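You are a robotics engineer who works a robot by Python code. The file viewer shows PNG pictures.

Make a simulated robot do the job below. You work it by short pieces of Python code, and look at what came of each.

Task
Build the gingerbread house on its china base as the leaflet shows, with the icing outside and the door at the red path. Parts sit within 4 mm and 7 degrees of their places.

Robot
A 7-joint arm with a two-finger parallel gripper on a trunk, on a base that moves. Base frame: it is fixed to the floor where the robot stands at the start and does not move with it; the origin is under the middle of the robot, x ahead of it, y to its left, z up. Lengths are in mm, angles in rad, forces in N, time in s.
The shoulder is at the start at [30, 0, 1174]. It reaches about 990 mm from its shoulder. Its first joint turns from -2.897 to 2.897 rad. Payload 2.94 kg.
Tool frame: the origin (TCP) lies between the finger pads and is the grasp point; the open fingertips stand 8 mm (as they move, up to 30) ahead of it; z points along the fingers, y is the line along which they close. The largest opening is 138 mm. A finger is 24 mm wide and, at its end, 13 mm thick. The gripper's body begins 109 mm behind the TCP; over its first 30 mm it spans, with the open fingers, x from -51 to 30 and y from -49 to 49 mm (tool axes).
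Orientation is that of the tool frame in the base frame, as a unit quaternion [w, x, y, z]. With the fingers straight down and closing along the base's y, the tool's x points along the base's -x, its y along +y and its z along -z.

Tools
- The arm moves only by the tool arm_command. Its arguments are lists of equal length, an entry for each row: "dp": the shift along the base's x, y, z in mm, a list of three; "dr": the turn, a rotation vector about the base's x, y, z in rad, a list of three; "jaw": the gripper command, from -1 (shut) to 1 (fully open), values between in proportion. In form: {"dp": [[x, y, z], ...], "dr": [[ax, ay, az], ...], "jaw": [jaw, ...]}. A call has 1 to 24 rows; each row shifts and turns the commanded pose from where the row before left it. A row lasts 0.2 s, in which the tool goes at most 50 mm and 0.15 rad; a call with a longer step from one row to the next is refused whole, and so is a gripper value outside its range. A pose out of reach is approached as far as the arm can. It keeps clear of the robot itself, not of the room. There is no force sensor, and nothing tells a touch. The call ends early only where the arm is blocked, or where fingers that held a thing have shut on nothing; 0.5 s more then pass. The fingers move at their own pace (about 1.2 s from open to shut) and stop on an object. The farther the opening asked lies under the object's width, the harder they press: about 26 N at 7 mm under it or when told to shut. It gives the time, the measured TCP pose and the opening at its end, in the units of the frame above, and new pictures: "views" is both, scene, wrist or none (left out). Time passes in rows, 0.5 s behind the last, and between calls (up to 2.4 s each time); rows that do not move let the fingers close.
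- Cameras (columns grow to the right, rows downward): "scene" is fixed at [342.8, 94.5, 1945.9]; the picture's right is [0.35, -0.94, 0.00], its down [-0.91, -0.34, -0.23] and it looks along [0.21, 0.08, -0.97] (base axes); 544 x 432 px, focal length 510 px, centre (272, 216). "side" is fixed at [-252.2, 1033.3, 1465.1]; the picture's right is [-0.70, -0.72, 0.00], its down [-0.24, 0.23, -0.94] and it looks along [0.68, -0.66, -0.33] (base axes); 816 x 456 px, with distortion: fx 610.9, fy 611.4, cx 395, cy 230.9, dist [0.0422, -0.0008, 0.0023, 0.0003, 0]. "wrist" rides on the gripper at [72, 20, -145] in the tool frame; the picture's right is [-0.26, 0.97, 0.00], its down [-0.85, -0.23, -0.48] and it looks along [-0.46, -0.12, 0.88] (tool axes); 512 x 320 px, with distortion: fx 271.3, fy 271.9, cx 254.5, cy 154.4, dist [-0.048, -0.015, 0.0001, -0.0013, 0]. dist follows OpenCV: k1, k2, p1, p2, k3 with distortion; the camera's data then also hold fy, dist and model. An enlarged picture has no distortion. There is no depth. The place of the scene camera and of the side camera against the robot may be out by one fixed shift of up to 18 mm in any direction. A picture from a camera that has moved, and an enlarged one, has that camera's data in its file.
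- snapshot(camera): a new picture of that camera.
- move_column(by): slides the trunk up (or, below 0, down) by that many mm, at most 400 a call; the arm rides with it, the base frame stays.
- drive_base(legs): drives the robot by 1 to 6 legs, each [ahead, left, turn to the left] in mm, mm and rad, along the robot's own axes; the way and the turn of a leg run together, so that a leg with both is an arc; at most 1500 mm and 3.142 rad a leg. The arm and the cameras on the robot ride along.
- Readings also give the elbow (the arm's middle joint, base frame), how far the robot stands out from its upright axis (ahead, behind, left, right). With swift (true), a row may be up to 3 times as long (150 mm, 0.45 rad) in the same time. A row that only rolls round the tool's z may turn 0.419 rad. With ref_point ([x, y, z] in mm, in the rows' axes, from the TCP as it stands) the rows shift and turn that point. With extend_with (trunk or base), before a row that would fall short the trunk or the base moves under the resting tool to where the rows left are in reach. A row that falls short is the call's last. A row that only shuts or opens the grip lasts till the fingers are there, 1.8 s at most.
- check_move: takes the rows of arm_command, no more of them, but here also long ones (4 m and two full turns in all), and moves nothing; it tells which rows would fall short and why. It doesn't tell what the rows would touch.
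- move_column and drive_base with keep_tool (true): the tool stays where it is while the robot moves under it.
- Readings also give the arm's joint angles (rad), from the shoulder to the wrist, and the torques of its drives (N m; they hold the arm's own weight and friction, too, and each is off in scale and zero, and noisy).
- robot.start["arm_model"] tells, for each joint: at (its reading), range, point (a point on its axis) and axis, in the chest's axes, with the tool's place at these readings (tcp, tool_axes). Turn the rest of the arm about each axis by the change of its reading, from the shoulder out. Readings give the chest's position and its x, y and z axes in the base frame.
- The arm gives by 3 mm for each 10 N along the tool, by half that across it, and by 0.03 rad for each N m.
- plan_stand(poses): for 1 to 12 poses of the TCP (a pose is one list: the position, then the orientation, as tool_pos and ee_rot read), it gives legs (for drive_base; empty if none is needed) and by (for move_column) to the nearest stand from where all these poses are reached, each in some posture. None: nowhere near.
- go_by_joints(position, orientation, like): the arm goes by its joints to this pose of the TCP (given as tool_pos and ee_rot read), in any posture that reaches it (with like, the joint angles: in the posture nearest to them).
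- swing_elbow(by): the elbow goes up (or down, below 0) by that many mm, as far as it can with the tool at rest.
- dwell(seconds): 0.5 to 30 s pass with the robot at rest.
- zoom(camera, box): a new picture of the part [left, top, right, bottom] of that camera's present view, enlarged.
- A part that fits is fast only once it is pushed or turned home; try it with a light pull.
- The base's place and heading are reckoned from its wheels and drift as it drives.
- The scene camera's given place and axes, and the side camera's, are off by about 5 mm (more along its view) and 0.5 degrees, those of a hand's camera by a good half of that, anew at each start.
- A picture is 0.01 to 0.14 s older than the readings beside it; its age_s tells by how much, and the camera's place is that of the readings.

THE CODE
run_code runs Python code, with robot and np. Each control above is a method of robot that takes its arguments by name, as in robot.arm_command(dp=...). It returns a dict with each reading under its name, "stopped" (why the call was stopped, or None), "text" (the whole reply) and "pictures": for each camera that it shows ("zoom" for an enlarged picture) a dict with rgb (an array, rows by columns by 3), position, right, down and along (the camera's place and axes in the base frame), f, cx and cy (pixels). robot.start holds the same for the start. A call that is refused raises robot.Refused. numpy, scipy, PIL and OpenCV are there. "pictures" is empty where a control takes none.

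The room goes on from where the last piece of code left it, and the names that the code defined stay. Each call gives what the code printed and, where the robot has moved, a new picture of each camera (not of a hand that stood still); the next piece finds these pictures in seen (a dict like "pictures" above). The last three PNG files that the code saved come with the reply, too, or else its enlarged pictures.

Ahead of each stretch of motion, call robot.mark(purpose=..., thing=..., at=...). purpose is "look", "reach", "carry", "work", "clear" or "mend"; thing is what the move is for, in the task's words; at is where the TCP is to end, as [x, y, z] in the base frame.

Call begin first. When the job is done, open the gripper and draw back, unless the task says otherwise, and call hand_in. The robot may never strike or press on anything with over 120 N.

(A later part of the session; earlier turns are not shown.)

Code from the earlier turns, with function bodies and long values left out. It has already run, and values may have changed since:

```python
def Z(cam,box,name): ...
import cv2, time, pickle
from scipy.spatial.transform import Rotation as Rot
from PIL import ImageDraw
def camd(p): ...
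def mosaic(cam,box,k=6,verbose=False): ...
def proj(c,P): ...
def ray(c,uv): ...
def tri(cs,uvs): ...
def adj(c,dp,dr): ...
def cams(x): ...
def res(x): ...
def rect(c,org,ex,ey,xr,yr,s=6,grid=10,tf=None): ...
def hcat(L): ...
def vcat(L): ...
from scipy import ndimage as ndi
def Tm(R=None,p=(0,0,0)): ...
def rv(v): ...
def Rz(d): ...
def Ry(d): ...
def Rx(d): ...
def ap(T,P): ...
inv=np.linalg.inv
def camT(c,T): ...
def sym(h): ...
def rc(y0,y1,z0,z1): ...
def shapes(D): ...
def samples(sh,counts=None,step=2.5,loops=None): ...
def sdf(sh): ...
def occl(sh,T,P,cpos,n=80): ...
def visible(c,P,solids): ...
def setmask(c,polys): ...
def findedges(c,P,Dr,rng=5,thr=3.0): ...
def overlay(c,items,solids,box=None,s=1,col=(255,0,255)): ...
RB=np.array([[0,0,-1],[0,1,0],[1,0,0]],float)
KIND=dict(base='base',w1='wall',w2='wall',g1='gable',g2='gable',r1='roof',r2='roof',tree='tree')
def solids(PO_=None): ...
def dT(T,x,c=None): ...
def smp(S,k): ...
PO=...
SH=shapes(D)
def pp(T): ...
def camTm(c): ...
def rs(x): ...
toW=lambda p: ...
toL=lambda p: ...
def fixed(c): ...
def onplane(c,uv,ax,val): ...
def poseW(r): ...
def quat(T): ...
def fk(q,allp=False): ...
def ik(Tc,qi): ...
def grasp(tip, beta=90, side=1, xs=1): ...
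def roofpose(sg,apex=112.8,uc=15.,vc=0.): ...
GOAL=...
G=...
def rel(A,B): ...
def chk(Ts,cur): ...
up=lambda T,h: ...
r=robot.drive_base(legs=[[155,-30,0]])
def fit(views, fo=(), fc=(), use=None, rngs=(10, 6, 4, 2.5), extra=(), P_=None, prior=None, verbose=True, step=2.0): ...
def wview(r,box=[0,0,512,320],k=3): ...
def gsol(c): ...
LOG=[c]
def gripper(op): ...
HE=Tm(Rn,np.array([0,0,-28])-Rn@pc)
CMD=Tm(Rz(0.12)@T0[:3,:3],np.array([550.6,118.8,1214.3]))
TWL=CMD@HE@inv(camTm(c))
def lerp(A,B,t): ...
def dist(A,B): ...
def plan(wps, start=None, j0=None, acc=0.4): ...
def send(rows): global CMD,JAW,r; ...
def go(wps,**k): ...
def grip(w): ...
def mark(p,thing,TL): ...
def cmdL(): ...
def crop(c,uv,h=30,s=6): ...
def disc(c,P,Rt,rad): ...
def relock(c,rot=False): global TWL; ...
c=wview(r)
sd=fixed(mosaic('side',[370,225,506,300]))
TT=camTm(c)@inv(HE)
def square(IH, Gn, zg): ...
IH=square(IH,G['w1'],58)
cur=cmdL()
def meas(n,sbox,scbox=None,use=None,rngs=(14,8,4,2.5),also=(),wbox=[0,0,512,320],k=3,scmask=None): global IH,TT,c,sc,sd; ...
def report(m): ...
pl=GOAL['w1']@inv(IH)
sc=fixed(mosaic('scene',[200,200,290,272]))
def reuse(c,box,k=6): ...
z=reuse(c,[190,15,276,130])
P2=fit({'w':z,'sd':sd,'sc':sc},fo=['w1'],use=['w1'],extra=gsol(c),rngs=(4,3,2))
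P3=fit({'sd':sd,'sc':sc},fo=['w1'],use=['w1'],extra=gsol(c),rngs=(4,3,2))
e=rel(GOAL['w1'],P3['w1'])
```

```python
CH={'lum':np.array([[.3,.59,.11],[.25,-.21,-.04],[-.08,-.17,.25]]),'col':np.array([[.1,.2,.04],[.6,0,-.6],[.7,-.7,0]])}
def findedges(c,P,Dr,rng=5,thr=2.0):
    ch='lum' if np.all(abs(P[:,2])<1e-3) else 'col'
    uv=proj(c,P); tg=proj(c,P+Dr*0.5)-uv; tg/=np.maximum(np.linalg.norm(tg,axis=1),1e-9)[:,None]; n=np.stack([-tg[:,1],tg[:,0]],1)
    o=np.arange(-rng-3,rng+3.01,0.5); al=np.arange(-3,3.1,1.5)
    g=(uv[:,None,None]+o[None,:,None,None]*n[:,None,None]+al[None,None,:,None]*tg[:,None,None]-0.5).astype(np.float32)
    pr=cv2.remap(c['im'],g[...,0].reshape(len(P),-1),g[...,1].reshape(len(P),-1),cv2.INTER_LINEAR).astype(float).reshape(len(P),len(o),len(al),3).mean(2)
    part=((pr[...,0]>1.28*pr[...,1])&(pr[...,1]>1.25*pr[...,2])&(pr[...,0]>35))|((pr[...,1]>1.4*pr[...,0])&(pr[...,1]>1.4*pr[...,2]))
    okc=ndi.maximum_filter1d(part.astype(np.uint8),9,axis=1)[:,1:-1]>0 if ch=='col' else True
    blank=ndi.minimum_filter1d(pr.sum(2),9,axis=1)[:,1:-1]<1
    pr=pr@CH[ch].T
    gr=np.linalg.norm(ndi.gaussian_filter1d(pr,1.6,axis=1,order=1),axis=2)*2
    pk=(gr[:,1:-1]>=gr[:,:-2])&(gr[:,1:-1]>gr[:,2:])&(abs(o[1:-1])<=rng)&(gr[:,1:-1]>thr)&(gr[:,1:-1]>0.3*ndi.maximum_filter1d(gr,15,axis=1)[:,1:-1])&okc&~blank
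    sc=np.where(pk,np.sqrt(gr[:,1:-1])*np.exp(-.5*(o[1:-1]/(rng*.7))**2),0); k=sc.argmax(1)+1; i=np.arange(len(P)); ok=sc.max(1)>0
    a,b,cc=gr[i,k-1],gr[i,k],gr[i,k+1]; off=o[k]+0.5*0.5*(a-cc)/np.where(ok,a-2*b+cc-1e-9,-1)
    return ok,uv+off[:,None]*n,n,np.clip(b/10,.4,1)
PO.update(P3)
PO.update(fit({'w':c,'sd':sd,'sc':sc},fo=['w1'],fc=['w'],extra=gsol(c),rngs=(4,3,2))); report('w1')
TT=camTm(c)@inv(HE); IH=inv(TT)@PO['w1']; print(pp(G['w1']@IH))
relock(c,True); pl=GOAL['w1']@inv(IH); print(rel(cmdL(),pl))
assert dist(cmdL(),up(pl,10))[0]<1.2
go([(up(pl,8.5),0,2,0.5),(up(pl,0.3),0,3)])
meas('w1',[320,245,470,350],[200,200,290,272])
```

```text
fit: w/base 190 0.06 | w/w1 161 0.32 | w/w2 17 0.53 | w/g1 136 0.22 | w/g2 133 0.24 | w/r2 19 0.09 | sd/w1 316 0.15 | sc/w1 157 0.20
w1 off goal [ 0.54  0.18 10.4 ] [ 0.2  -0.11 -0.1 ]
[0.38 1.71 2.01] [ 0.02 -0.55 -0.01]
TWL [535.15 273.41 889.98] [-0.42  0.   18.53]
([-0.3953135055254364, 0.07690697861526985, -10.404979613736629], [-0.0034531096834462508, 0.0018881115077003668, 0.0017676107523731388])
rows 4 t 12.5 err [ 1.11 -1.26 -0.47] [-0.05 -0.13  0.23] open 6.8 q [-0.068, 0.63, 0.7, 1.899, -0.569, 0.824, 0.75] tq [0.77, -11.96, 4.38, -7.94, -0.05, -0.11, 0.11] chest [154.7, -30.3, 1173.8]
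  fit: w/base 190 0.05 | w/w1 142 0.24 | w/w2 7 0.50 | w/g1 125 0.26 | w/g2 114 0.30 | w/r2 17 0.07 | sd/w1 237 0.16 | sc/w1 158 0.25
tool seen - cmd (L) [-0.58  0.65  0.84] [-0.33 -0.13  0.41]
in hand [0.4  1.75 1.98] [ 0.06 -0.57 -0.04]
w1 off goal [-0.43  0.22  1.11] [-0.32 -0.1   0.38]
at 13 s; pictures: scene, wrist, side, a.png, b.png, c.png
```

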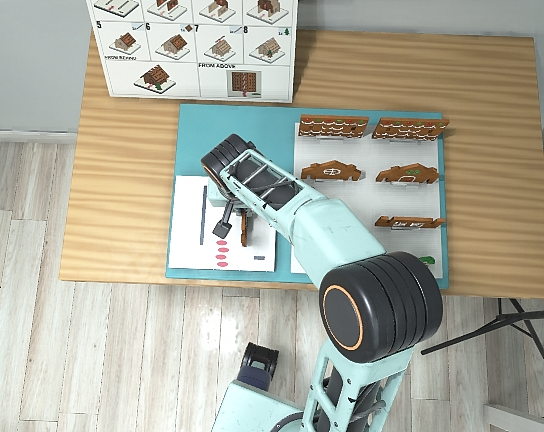

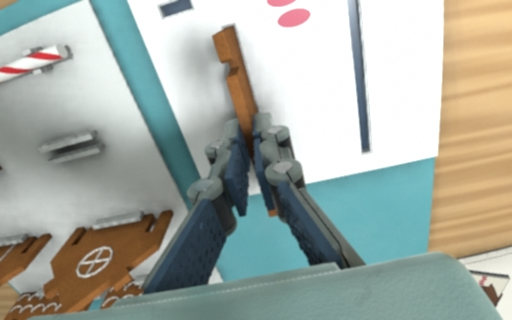

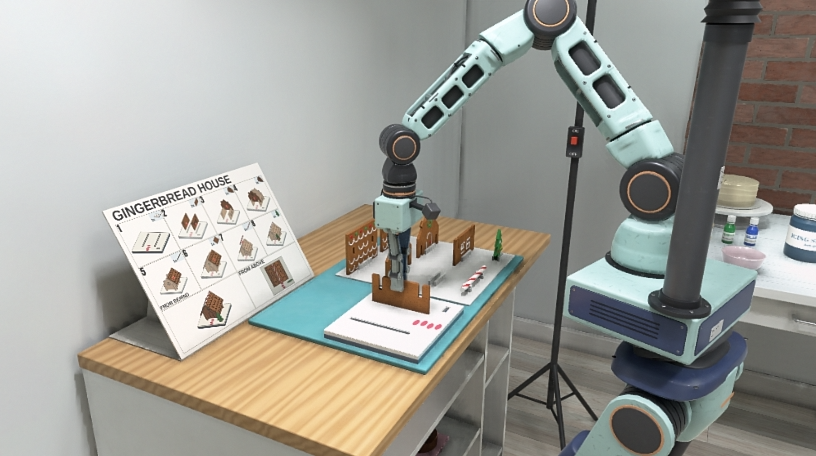

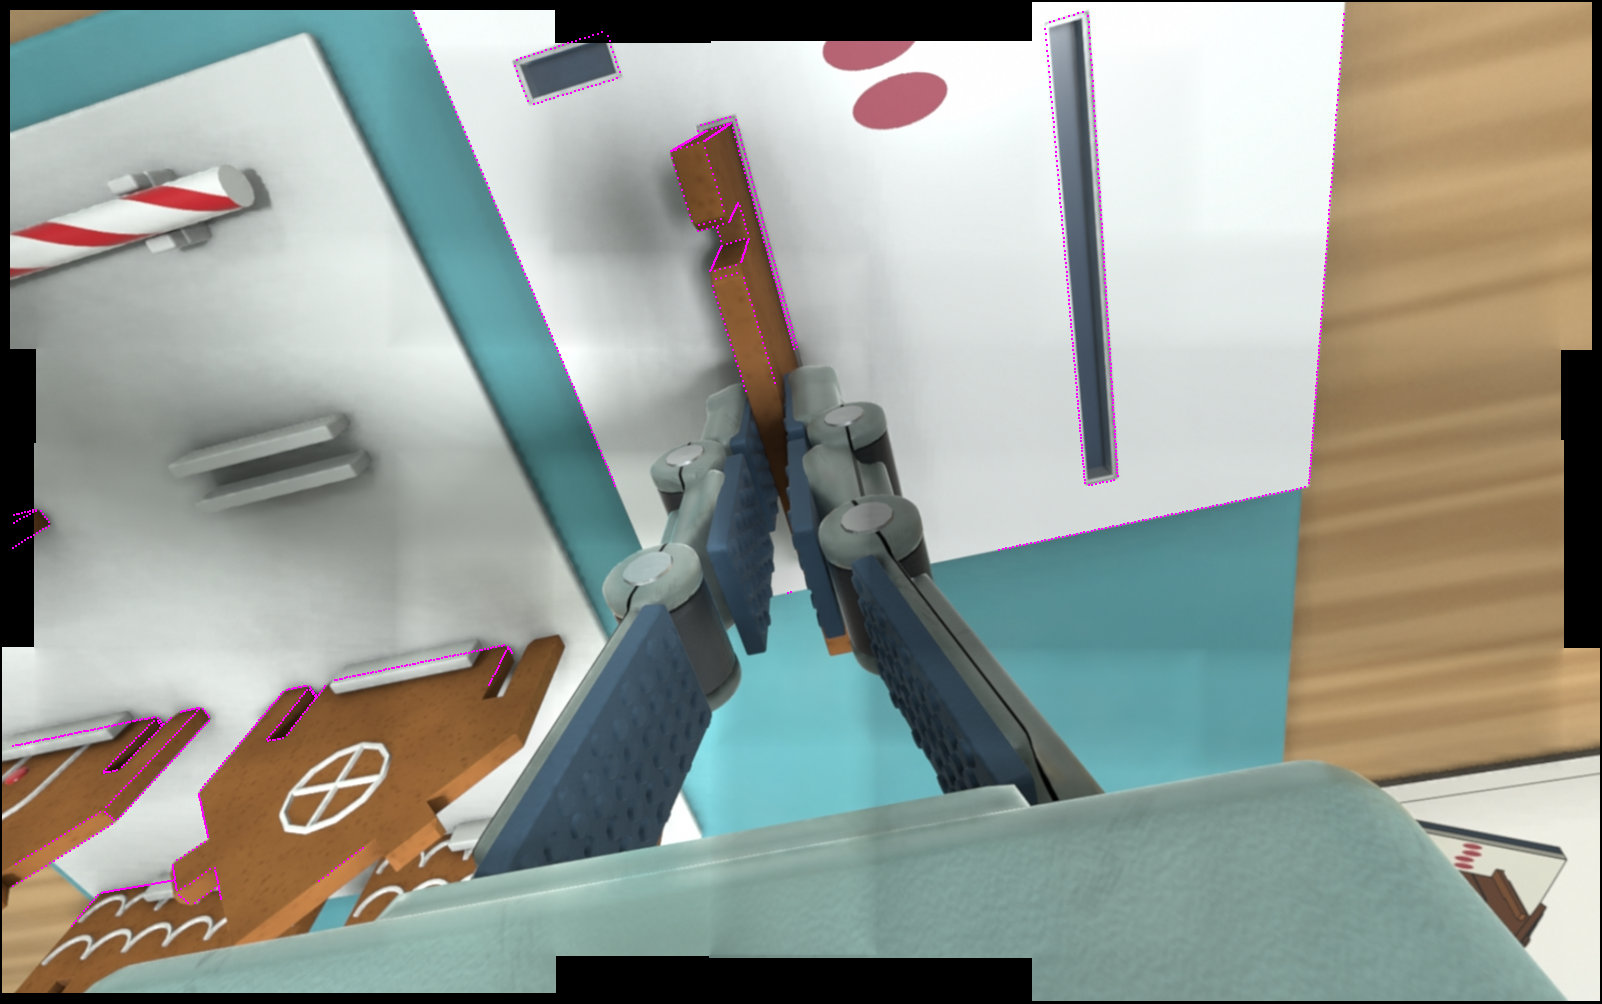

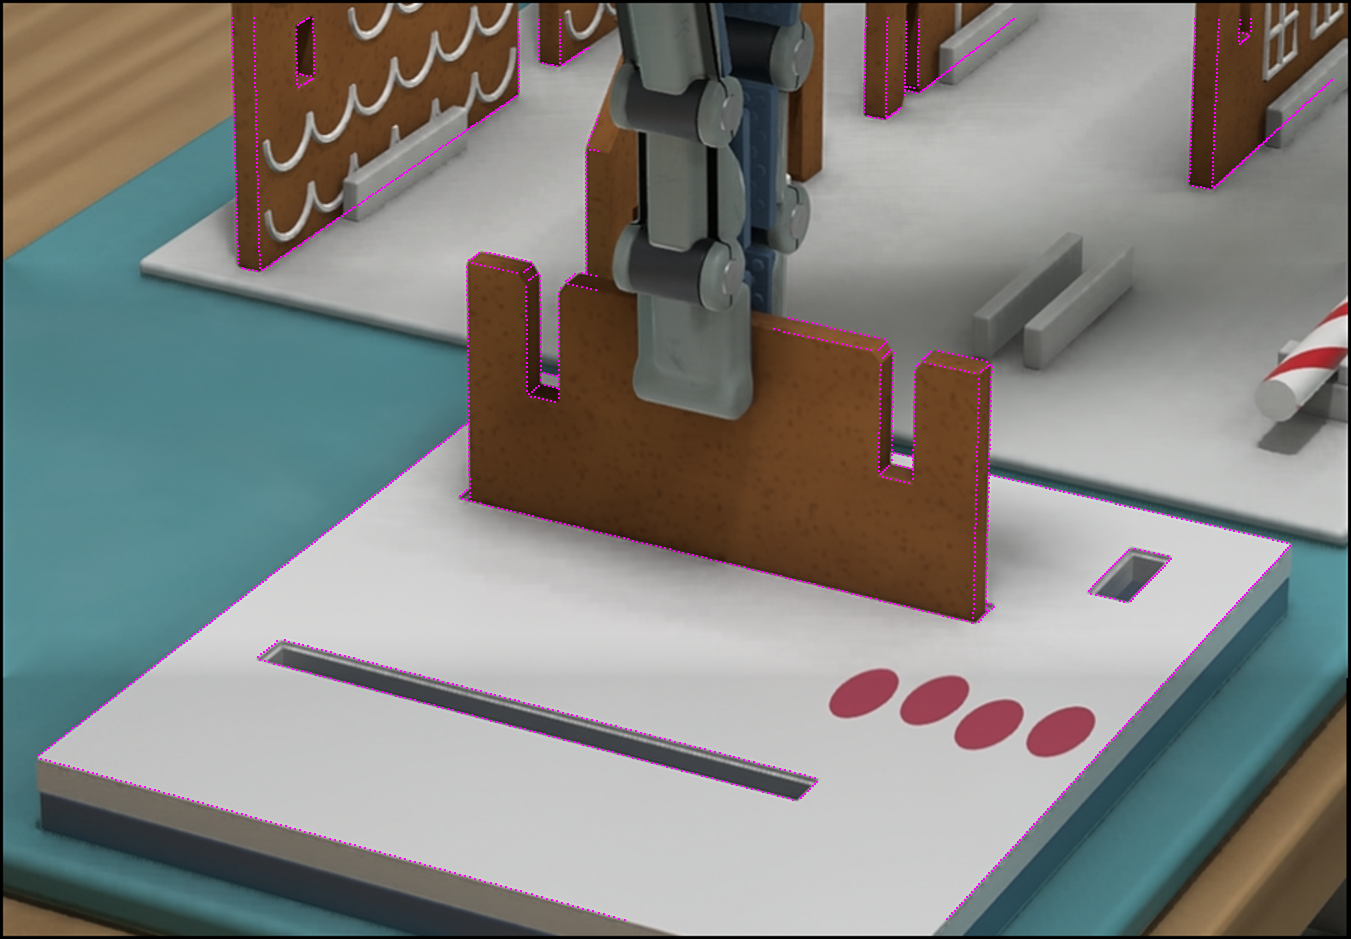

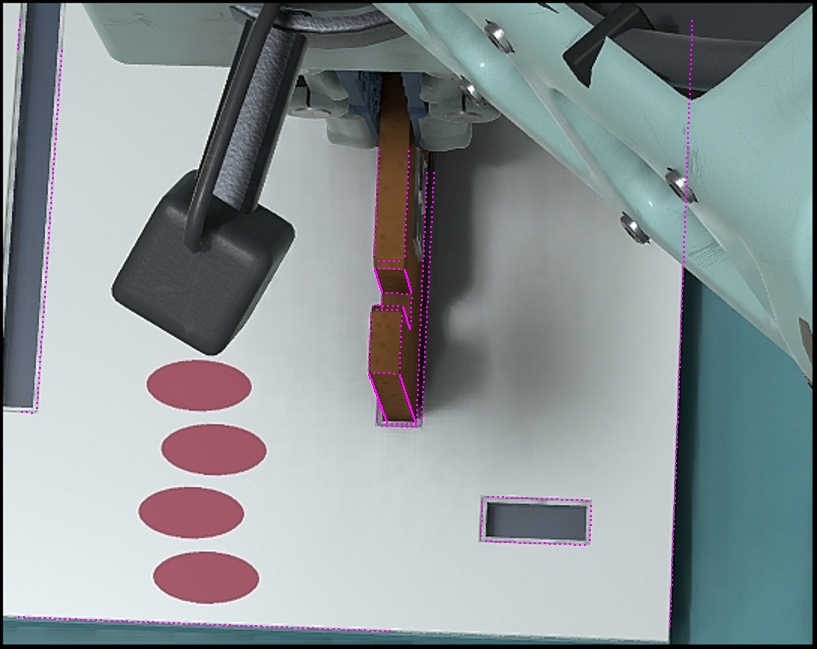

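```python
z=reuse(c,[320,0,405,165])
I=overlay(z,[],[],s=1.5); I2=I.copy(); d=ImageDraw.Draw(I2)
for zz,col in[(-1.2,(255,255,0)),(-7,(0,255,0)),(-10,(255,0,0))]:
    P=np.array([[15+a*65.7,45+b*4.1,zz] for a,b in[(1,1),(1,-1),(-1,-1),(-1,1),(1,1)]]); d.line([tuple(u) for u in proj(z,P)*1.5],fill=col)
hcat([I,I2]).save('a.png')
z=reuse(c,[140,0,225,53]); I=overlay(z,[],[],s=1.6); I2=I.copy(); d=ImageDraw.Draw(I2)
for zz,col in[(-1.2,(255,255,0)),(-7,(0,255,0))]:
    P=np.array([[-73+a*4.1,-78+b*11.6,zz] for a,b in[(1,1),(1,-1),(-1,-1),(-1,1),(1,1)]]); d.line([tuple(u) for u in proj(z,P)*1.6],fill=col)
u=proj(sd,[-73,-78,0]); bx=(int(u[0])-50,int(u[1])-35,int(u[0])+50,int(u[1])+45); J=overlay(sd,[],[],bx,8); J2=J.copy(); d=ImageDraw.Draw(J2)
for zz,col in[(-1.2,(255,255,0)),(-7,(0,255,0))]:
    P=np.array([[-73+a*4.1,-78+b*11.6,zz] for a,b in[(1,1),(1,-1),(-1,-1),(-1,1),(1,1)]]); d.line([tuple(u) for u in (proj(sd,P)-bx[:2])*8],fill=col)
vcat([hcat([I,I2]),hcat([J,J2])]).save('b.png')
```

```text
at 13 s; pictures: a.png, b.png
```

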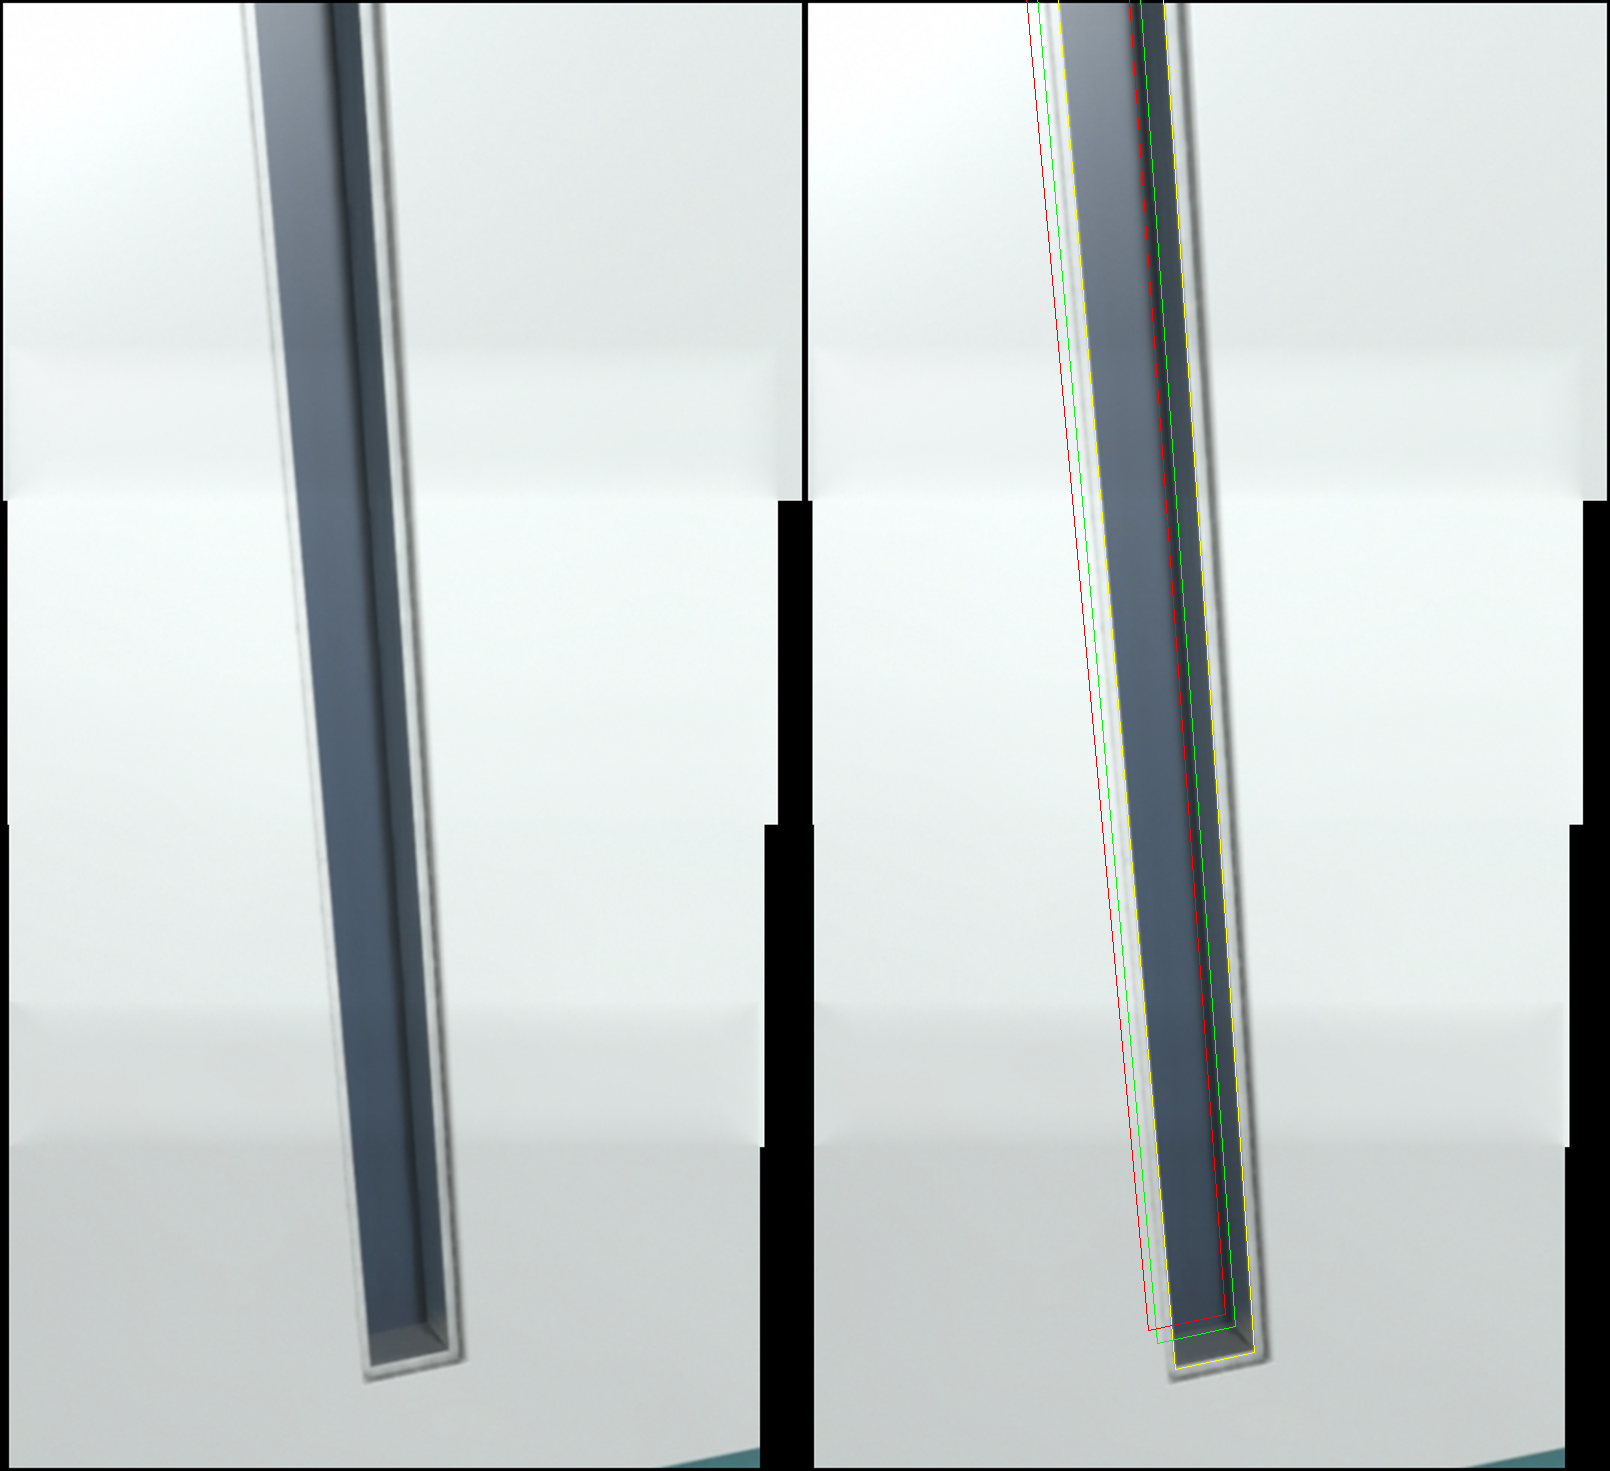

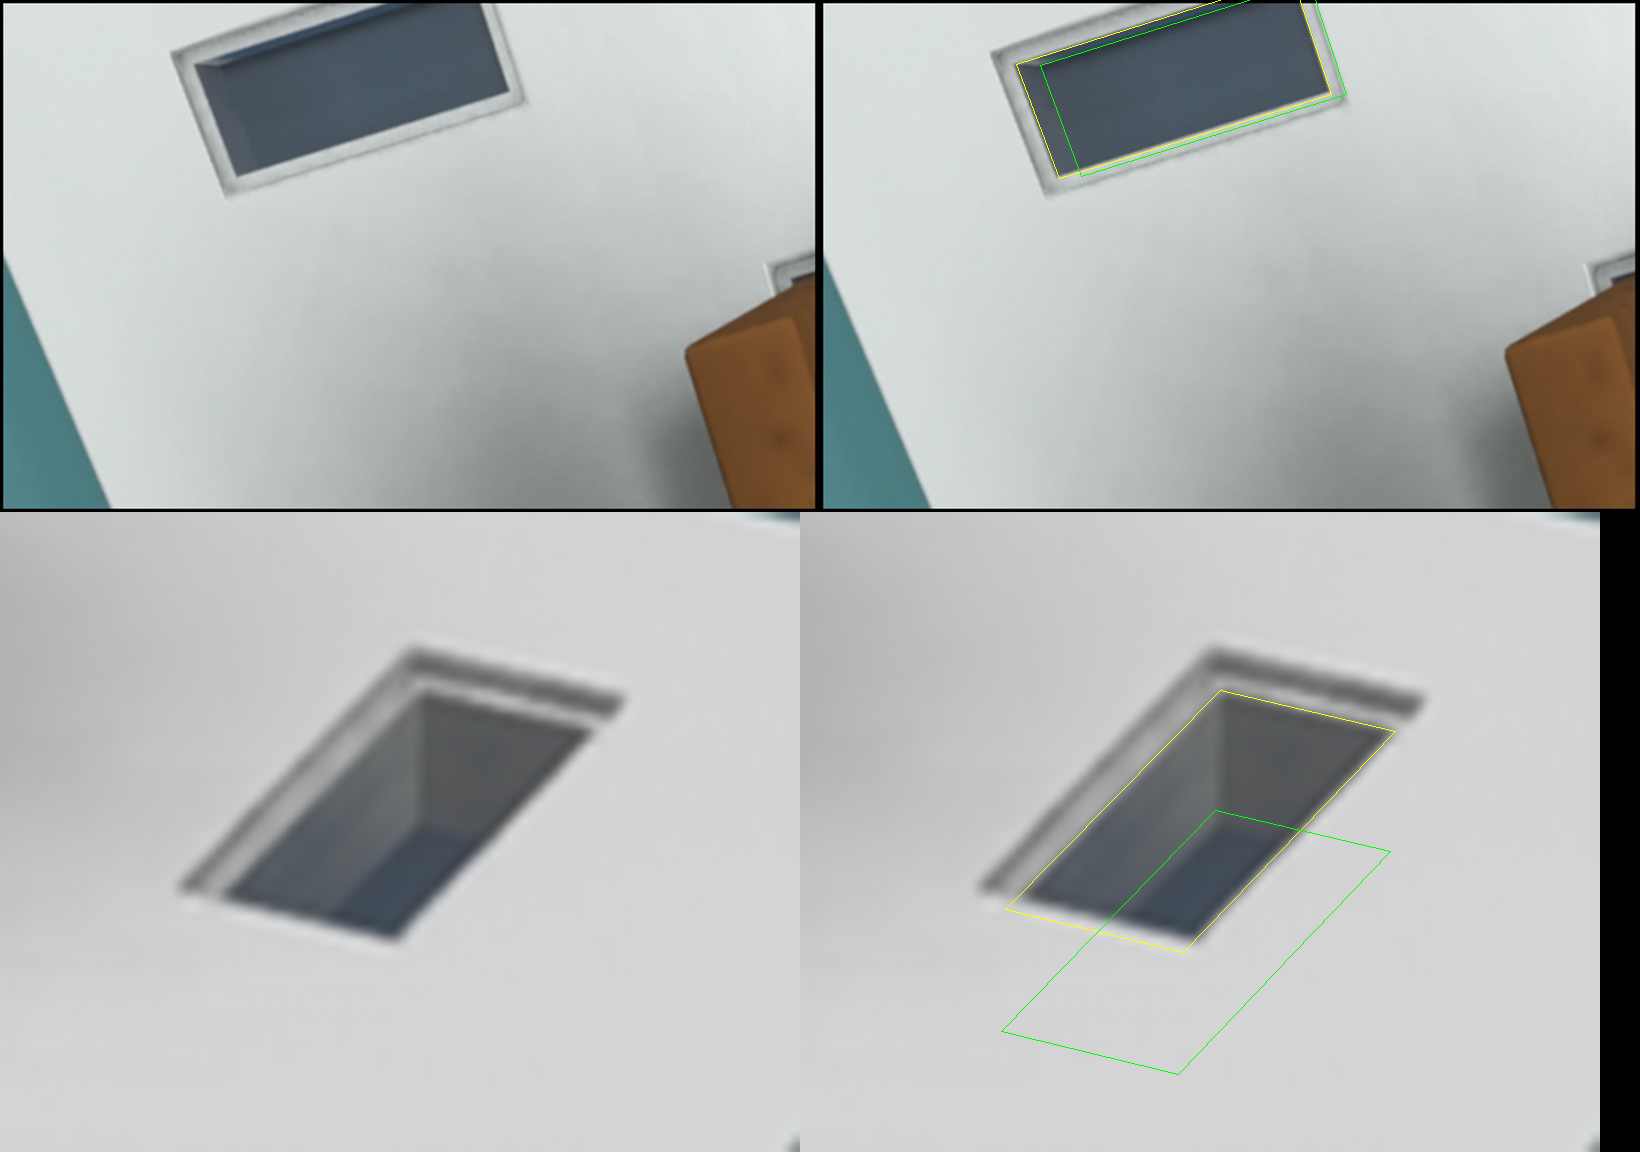

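```python
relock(c,True); pl=GOAL['w1']@inv(IH)
mark('work','first side wall',pl)
go([(up(pl,-2.2),0,2)])
meas('w1',[320,245,470,350],[200,200,290,272])
import os
for f in 'abc': os.remove(f+'.png')
overlay(sd,solids(),solids()+gsol(c)).save('b.png')
```

```text
TWL [535.89 273.5  889.44] [-0.12  0.19 18.12]
rows 2 t 13.1 err [ 2.08 -1.41  2.34] [-0.22 -0.19  0.25] open 6.8 q [-0.07, 0.637, 0.696, 1.89, -0.567, 0.826, 0.754] tq [0.53, -9.84, 3.01, -7.72, -0.26, -0.84, 0.18] chest [153.2, -31.6, 1175.3]
  fit: w/base 189 0.06 | w/w1 151 0.19 | w/w2 6 0.49 | w/g1 111 0.27 | w/g2 110 0.23 | w/r2 16 0.04 | sd/w1 229 0.20 | sc/w1 162 0.19
tool seen - cmd (L) [0.42 0.28 2.61] [-0.17  0.03 -0.01]
in hand [0.26 1.76 2.05] [ 0.07 -0.42 -0.03]
w1 off goal [ 0.37 -0.08  0.49] [-0.31  0.04  0.  ]
at 13 s; pictures: scene, wrist, side, b.png
```

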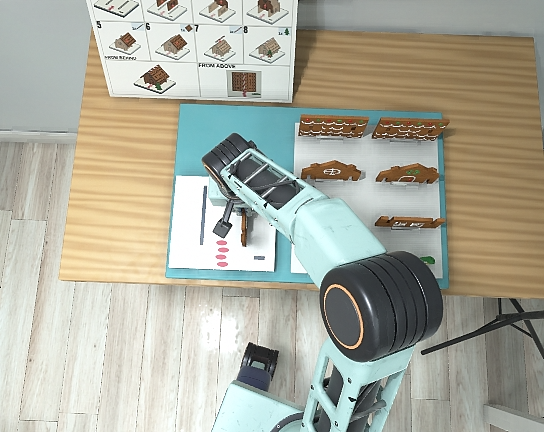

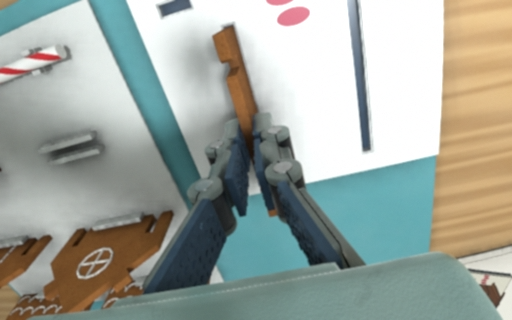

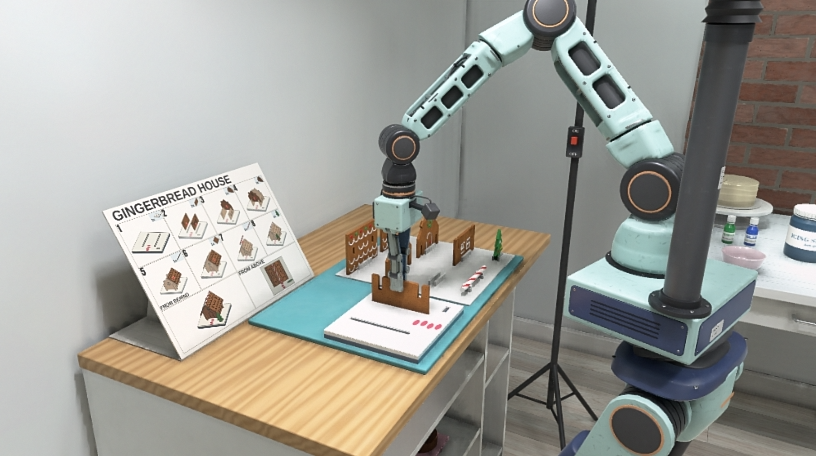

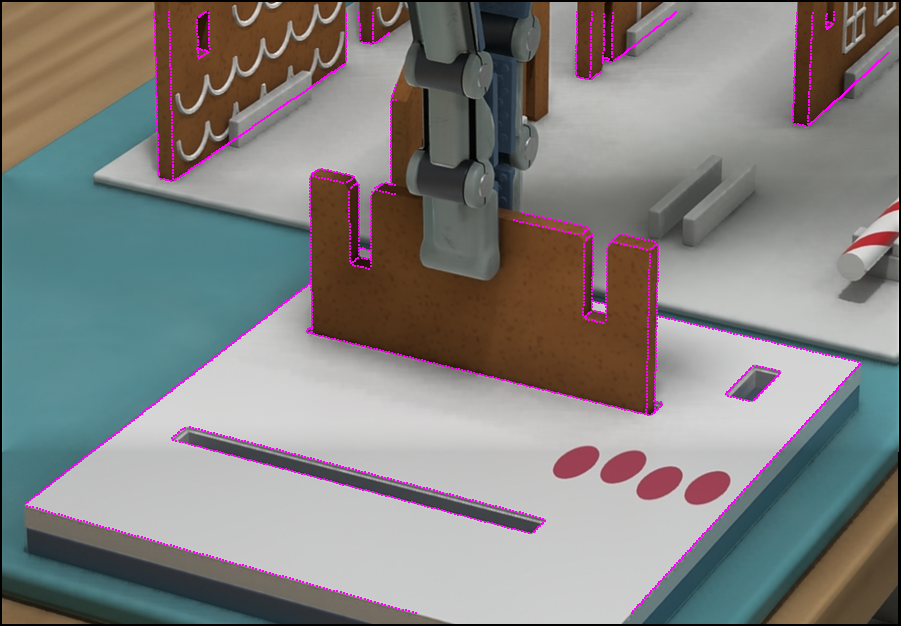

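```python
go([(up(pl,1.7),0,3)])
sd=fixed(mosaic('side',[320,245,470,350])); sc=fixed(mosaic('scene',[200,200,290,272]))
PO.update(fit({'sd':sd,'sc':sc},fo=['w1'],use=['w1'],extra=gsol(c),rngs=(8,4,2))); report('w1')
```

```text
rows 2 t 13.7 err [ 2.27 -1.62 -1.56] [ 0.12 -0.14  0.25] open 6.8 q [-0.063, 0.634, 0.7, 1.895, -0.562, 0.82, 0.747] tq [1.64, -12.63, 4.51, -7.91, 0.01, -0.14, -0.02] chest [153.6, -31.2, 1174.1]
  fit: sd/w1 226 0.18 | sc/w1 165 0.13
w1 off goal [ 0.49 -0.09  0.5 ] [-0.25  0.03 -0.05]
at 14 s; pictures: scene, wrist, side, 236_zoom.png, 237_zoom.png, 238_zoom.png
```

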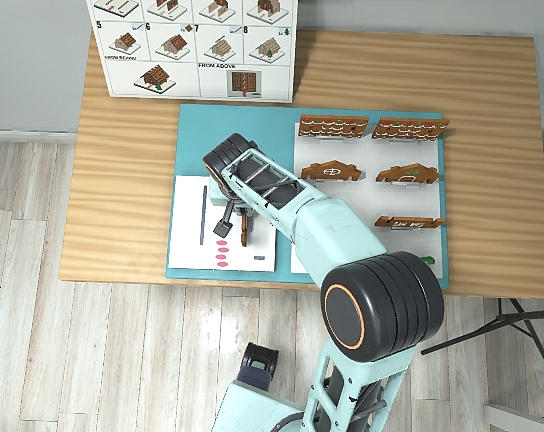

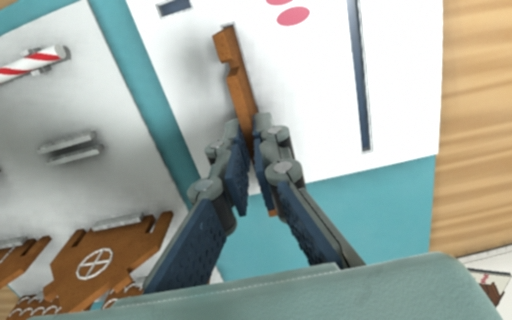

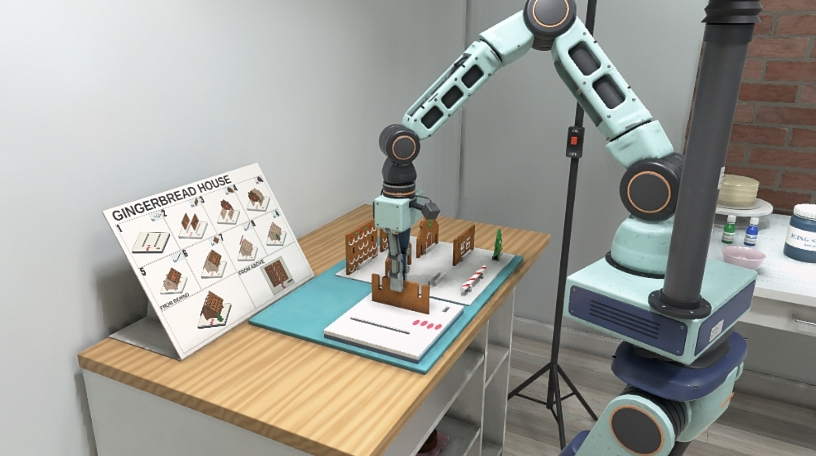

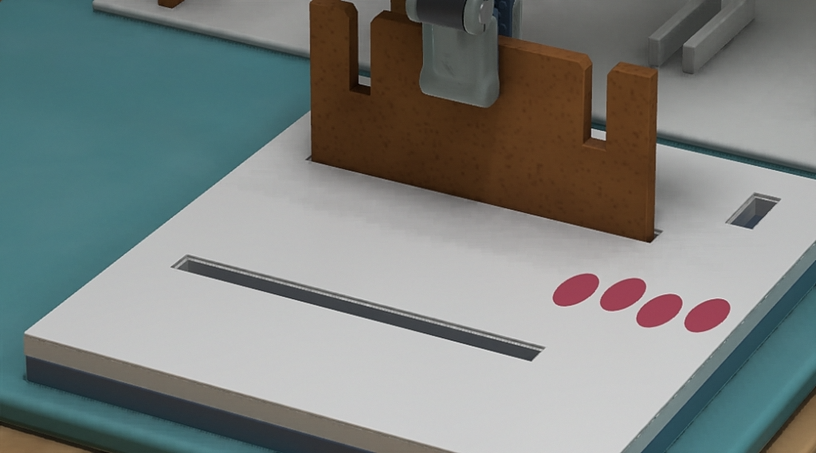

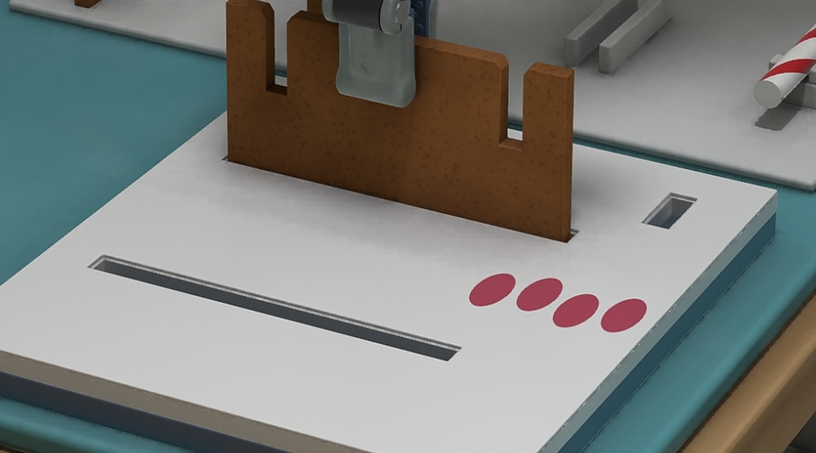

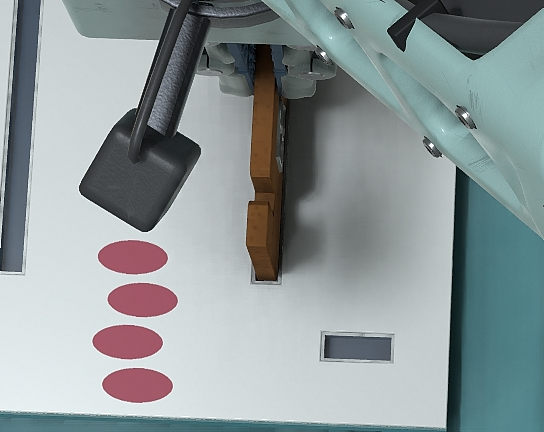

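```python
for n in('w1','w2','tree'): GOAL[n][2,3]=-7.5
TWB=Tm(Rz(18.36),(535.6,273.7,890.0)); TWT=Tm(Rz(18.36),(534.6,270.0,890.4))
def W(T,TW): return inv(TWL)@TW@T   # pose in L under another local calibration
cur=cmdL()
mark('clear','first side wall',up(cur,45)); grip(26)
TWL=TWT.copy(); cur=cmdL()
G['w2']=grasp((0,0,47),xs=-1)
pk=PO['w2']@G['w2']
mark('reach','second side wall',pk)
go([(up(cur,62),28,25,30),(up(pk,65),30,47,30),(up(pk,9),28,20)])
def look(sbox=None,fo=(),save=True):
    global c,TT,sd
    c=wview(r); c['CMD']=CMD; T=cmdL()@HE; c['pos']=T[:3,3]; c['R']=T[:3,:3].T
    fit({'w':c},fc=['w'],extra=gsol(c),rngs=(25,15,8,4,2.5)); LOG.append(c); TT=camTm(c)@inv(HE)
    print('tool seen - cmd (L)',TT[:3,3]-cmdL()[:3,3],np.degrees(rel(cmdL(),TT)[1]))
    if save: overlay(c,solids(),solids()+gsol(c),s=.7).save('a.png')
look()
def house(fo,scbox=[165,172,280,275],sbox=[320,225,470,360],rngs=(10,6,4,2.5),mask=None):
    global sd,sc
    sd=fixed(mosaic('side',sbox)); sc=fixed(mosaic('scene',scbox))
    if mask: setmask(sc,mask)
    PO.update(fit({'sd':sd,'sc':sc},fo=fo,use=fo,extra=gsol(c),rngs=rngs))
    for m in fo: report(m)
    hcat([overlay(v,solids(),solids()+gsol(c)) for v in(sd,sc)]).save('b.png')
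GOAL['base']=Tm(RB)
house(['w1','base']); PO['base']=Tm(RB)
```

```text
rows 1 t 14.5 err [ 2.27 -1.72 -1.56] [ 0.23 -0.12  0.25] open 26.1 q [-0.061, 0.634, 0.7, 1.895, -0.562, 0.82, 0.747] tq [0.48, -12.19, 4.57, -8.39, -0.02, 0.07, 0.04] chest [153.6, -31.2, 1174.2]
rows 17 t 18.3 err [ 0.15 -2.03 -0.82] [0.21 0.26 0.17] open 29.1 q [0.853, 0.819, 0.998, 1.812, -0.819, 0.993, -1.403] tq [0.79, -13.21, 7.62, -7.02, -0.03, -0.13, 0.12] chest [153.7, -31.2, 1174.1]
  fit: w/w2 295 0.19 | w/g2 228 0.26 | w/r1 157 0.15 | w/r2 196 0.30 | w/tree 109 0.73
tool seen - cmd (L) [-1.24 -4.05 -0.03] [0.24 0.36 0.24]
  fit: sd/w1 297 0.22 | sc/w1 320 0.10 | sc/base 3 0.02
w1 off goal [ 0.6  -0.16 -0.18] [-0.11  0.   -0.04]
base off goal [ 0.12 -0.    0.05] [ 0.39 -0.08 -1.4 ]
at 18 s; pictures: scene, wrist, side, a.png, b.png
```

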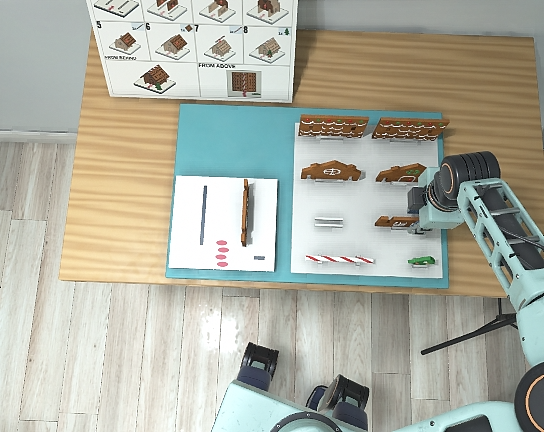

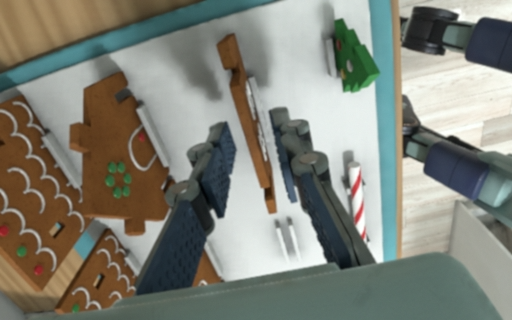

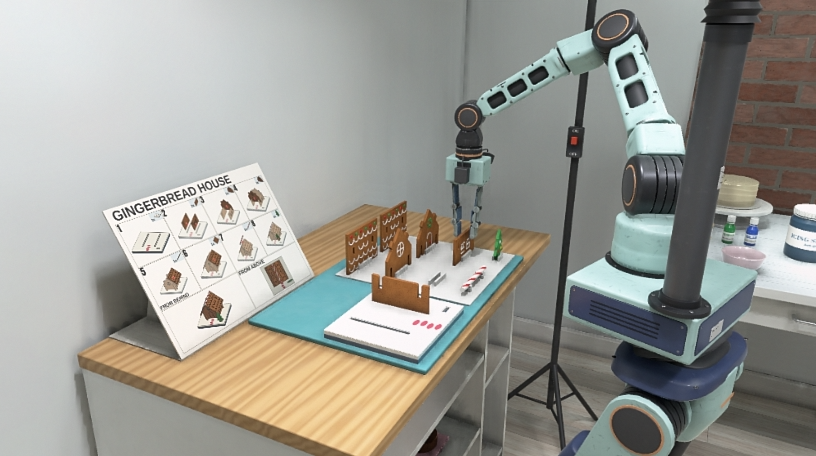

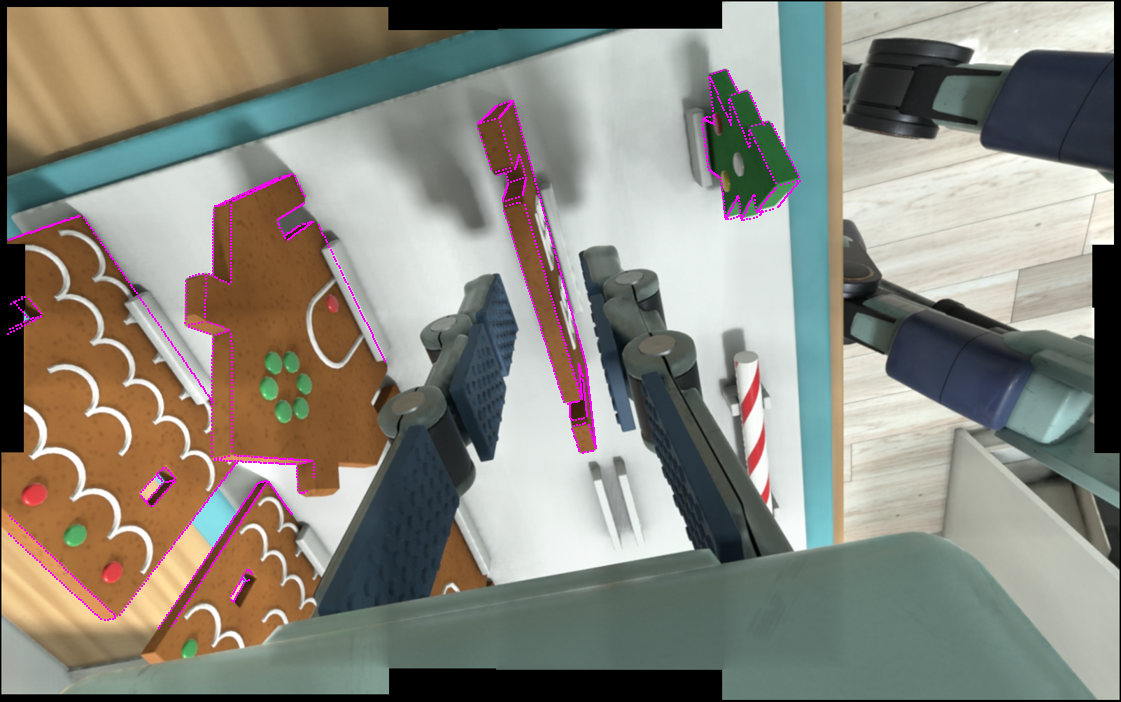

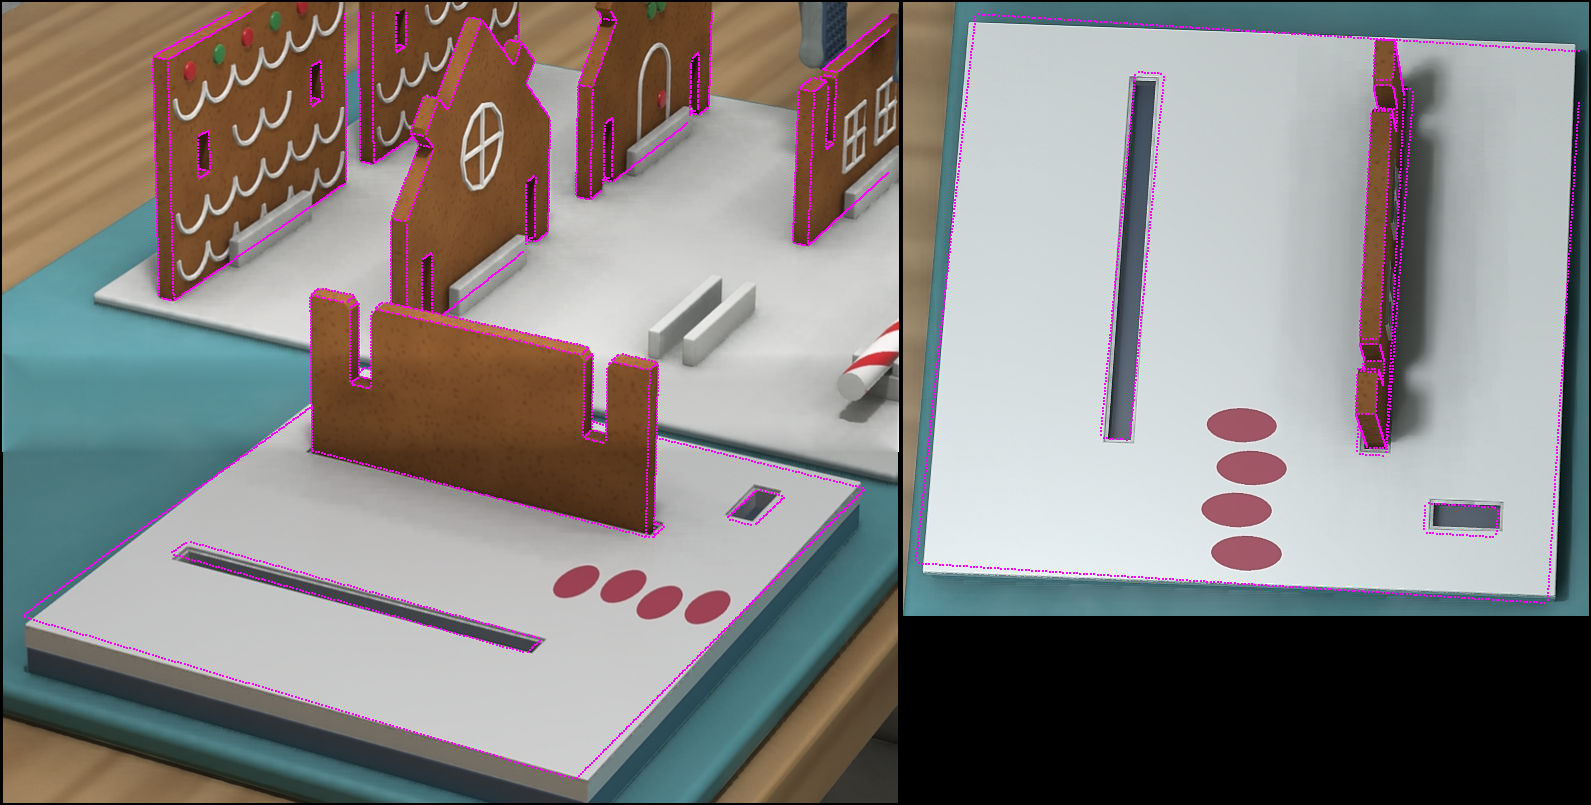

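```python
_fe=findedges
def findedges(c,P,Dr,rng=5,thr=2.0):
    ch='lum' if np.all(abs(P[:,2])<1.5) else 'col'
    uv=proj(c,P); tg=proj(c,P+Dr*0.5)-uv; tg/=np.maximum(np.linalg.norm(tg,axis=1),1e-9)[:,None]; n=np.stack([-tg[:,1],tg[:,0]],1)
    o=np.arange(-rng-3,rng+3.01,0.5); al=np.arange(-3,3.1,1.5)
    g=(uv[:,None,None]+o[None,:,None,None]*n[:,None,None]+al[None,None,:,None]*tg[:,None,None]-0.5).astype(np.float32)
    pr=cv2.remap(c['im'],g[...,0].reshape(len(P),-1),g[...,1].reshape(len(P),-1),cv2.INTER_LINEAR).astype(float).reshape(len(P),len(o),len(al),3).mean(2)
    part=((pr[...,0]>1.28*pr[...,1])&(pr[...,1]>1.25*pr[...,2])&(pr[...,0]>35))|((pr[...,1]>1.4*pr[...,0])&(pr[...,1]>1.4*pr[...,2]))
    okc=ndi.maximum_filter1d(part.astype(np.uint8),9,axis=1)[:,1:-1]>0 if ch=='col' else True
    blank=ndi.minimum_filter1d(pr.sum(2),9,axis=1)[:,1:-1]<1
    pr=pr@CH[ch].T
    gr=np.linalg.norm(ndi.gaussian_filter1d(pr,1.6,axis=1,order=1),axis=2)*2
    pk=(gr[:,1:-1]>=gr[:,:-2])&(gr[:,1:-1]>gr[:,2:])&(abs(o[1:-1])<=rng)&(gr[:,1:-1]>thr)&(gr[:,1:-1]>0.3*ndi.maximum_filter1d(gr,15,axis=1)[:,1:-1])&okc&~blank
    sc=np.where(pk,np.sqrt(gr[:,1:-1])*np.exp(-.5*(o[1:-1]/(rng*.7))**2),0); k=sc.argmax(1)+1; i=np.arange(len(P)); ok=sc.max(1)>0
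    a,b,cc=gr[i,k-1],gr[i,k],gr[i,k+1]; off=o[k]+0.5*0.5*(a-cc)/np.where(ok,a-2*b+cc-1e-9,-1)
    return ok,uv+off[:,None]*n,n,np.clip(b/10,.4,1)
def clearance(rows,held=None,IHh=None,skip=(),TW=None):
    # smallest distance, per row, from the held part and from the fingers to the other parts
    from scipy.spatial import cKDTree
    def cloud(sh,T):
        m,lo,s=sdf(sh); ij=np.argwhere(m[::16,::16]>0)*16; yz=ij[:,::-1]/s+lo
        P=np.vstack([np.c_[np.full(len(yz),x),yz] for x in np.linspace(*sh['x'],3)]+[samples(sh,step=1.5)[0]]); return ap(T,P)
    env=np.vstack([cloud(SH[KIND[n]],PO[n]) for n in PO if n!=held and n not in skip]+EXTRA); tr=cKDTree(env); out=[]
    hp=cloud(SH[KIND[held]],IHh) if held else None; gc={}
    for T,j in rows:
        TL=inv(TWL)@T; j=max(7,int(j/4)*4+4)
        if j not in gc: gc[j]=np.vstack([cloud(g,np.eye(4)) for g in gripper(j)]+[np.array([[72+a,22+b,-155+e] for a in(-20,20) for b in(-20,20) for e in(-20,20)])])
        out.append((round(tr.query(ap(TL,hp))[0].min()) if held else None,round(tr.query(ap(TL,gc[j]))[0].min())))
    return out
EXTRA=[np.array([[-70.3+5.5*np.cos(a),v,1.5+5.5*np.sin(a)] for v in np.arange(-316,-175,3) for a in np.arange(0,6.28,.8)]),np.array([[294+150*t,v,-24+257*t] for t in np.linspace(0,1,40) for v in np.arange(-137,286,8)])]
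relock(c,True)
go([(pk,22,8)]); grip(0)
look(save=False); IH=square(inv(TT)@PO['w2'],G['w2'],58); print(pp(G['w2']@IH))
TWB=Tm(Rz(18.36),(535.2,274.2,890.3)); TWT2=TWL.copy()
TWL=TWB.copy(); cur=cmdL(); pl=GOAL['w2']@inv(IH)
mid=lerp(up(cur,90),up(pl,92),0.3)
rows=plan([(up(cur,50),0,25,25),(mid,0,47,60),(up(pl,95),0,47,30),(up(pl,12.5),0,22)])
cl=clearance(rows,'w2',IH); print(cl)
assert min(x[0] for x in cl[:-2])>12
mark('carry','second side wall',pl); send(rows)
meas('w2',[320,255,470,360],[165,190,280,272])
```

```text
TWL [536.56 274.63 888.76] [-0.18 -0.4  18.12]
rows 2 t 19.2 err [ 2.06 -0.35 -1.75] [-0.12 -0.14 -0.  ] open 21.9 q [0.833, 0.822, 0.976, 1.829, -0.841, 0.958, -1.363] tq [1.19, -12.94, 7.61, -7.38, -0.05, -0.14, 0.09] chest [153.6, -31.1, 1174.1]
rows 1 t 19.9 err [ 1.96 -0.35 -1.85] [-0.12 -0.14 -0.  ] open 7.1 q [0.833, 0.822, 0.976, 1.829, -0.841, 0.958, -1.363] tq [0.59, -12.55, 7.1, -7.57, -0.07, -0.04, 0.03] chest [153.7, -31.2, 1174.1]
  fit: w/w2 112 0.35 | w/g2 285 0.47 | w/r1 116 0.23 | w/r2 168 0.34 | w/tree 128 0.45
tool seen - cmd (L) [ 0.72  1.26 -1.1 ] [-0.38 -0.2  -0.39]
[ 0.   -0.77  1.1 ] [0.38 0.   0.  ]
[(72, 51), (73, 56), (69, 69), (62, 82), (70, 84), (62, 79), (57, 75), (65, 84), (57, 94), (32, 75), (25, 69), (26, 70), (46, 76), (78, 87), (55, 78), (34, 70), (14, 57), (5, 49)]
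rows 18 t 24.0 err [ 0.54 -0.43 -1.  ] [0.39 0.14 0.05] open 7.1 q [-0.258, 0.682, 0.7, 1.766, -0.536, 0.895, 0.874] tq [0.43, -13.17, 4.74, -9.22, -0.12, -0.09, 0.06] chest [153.6, -31.2, 1174.4]
  fit: w/base 238 0.08 | w/w1 245 0.19 | w/w2 141 0.28 | w/g1 226 0.26 | w/g2 15 0.50 | w/r1 18 0.26 | w/r2 10 0.48 | sd/w2 286 0.16 | sc/w2 177 0.17
tool seen - cmd (L) [-0.42  2.09 -0.02] [ 0.44 -0.09  0.06]
in hand [-0.17 -0.75  1.44] [ 0.29  0.43 -0.06]
w2 off goal [-0.27  2.84 12.83] [0.87 0.   0.  ]
at 24 s; pictures: scene, wrist, side, a.png, b.png, c.png
```

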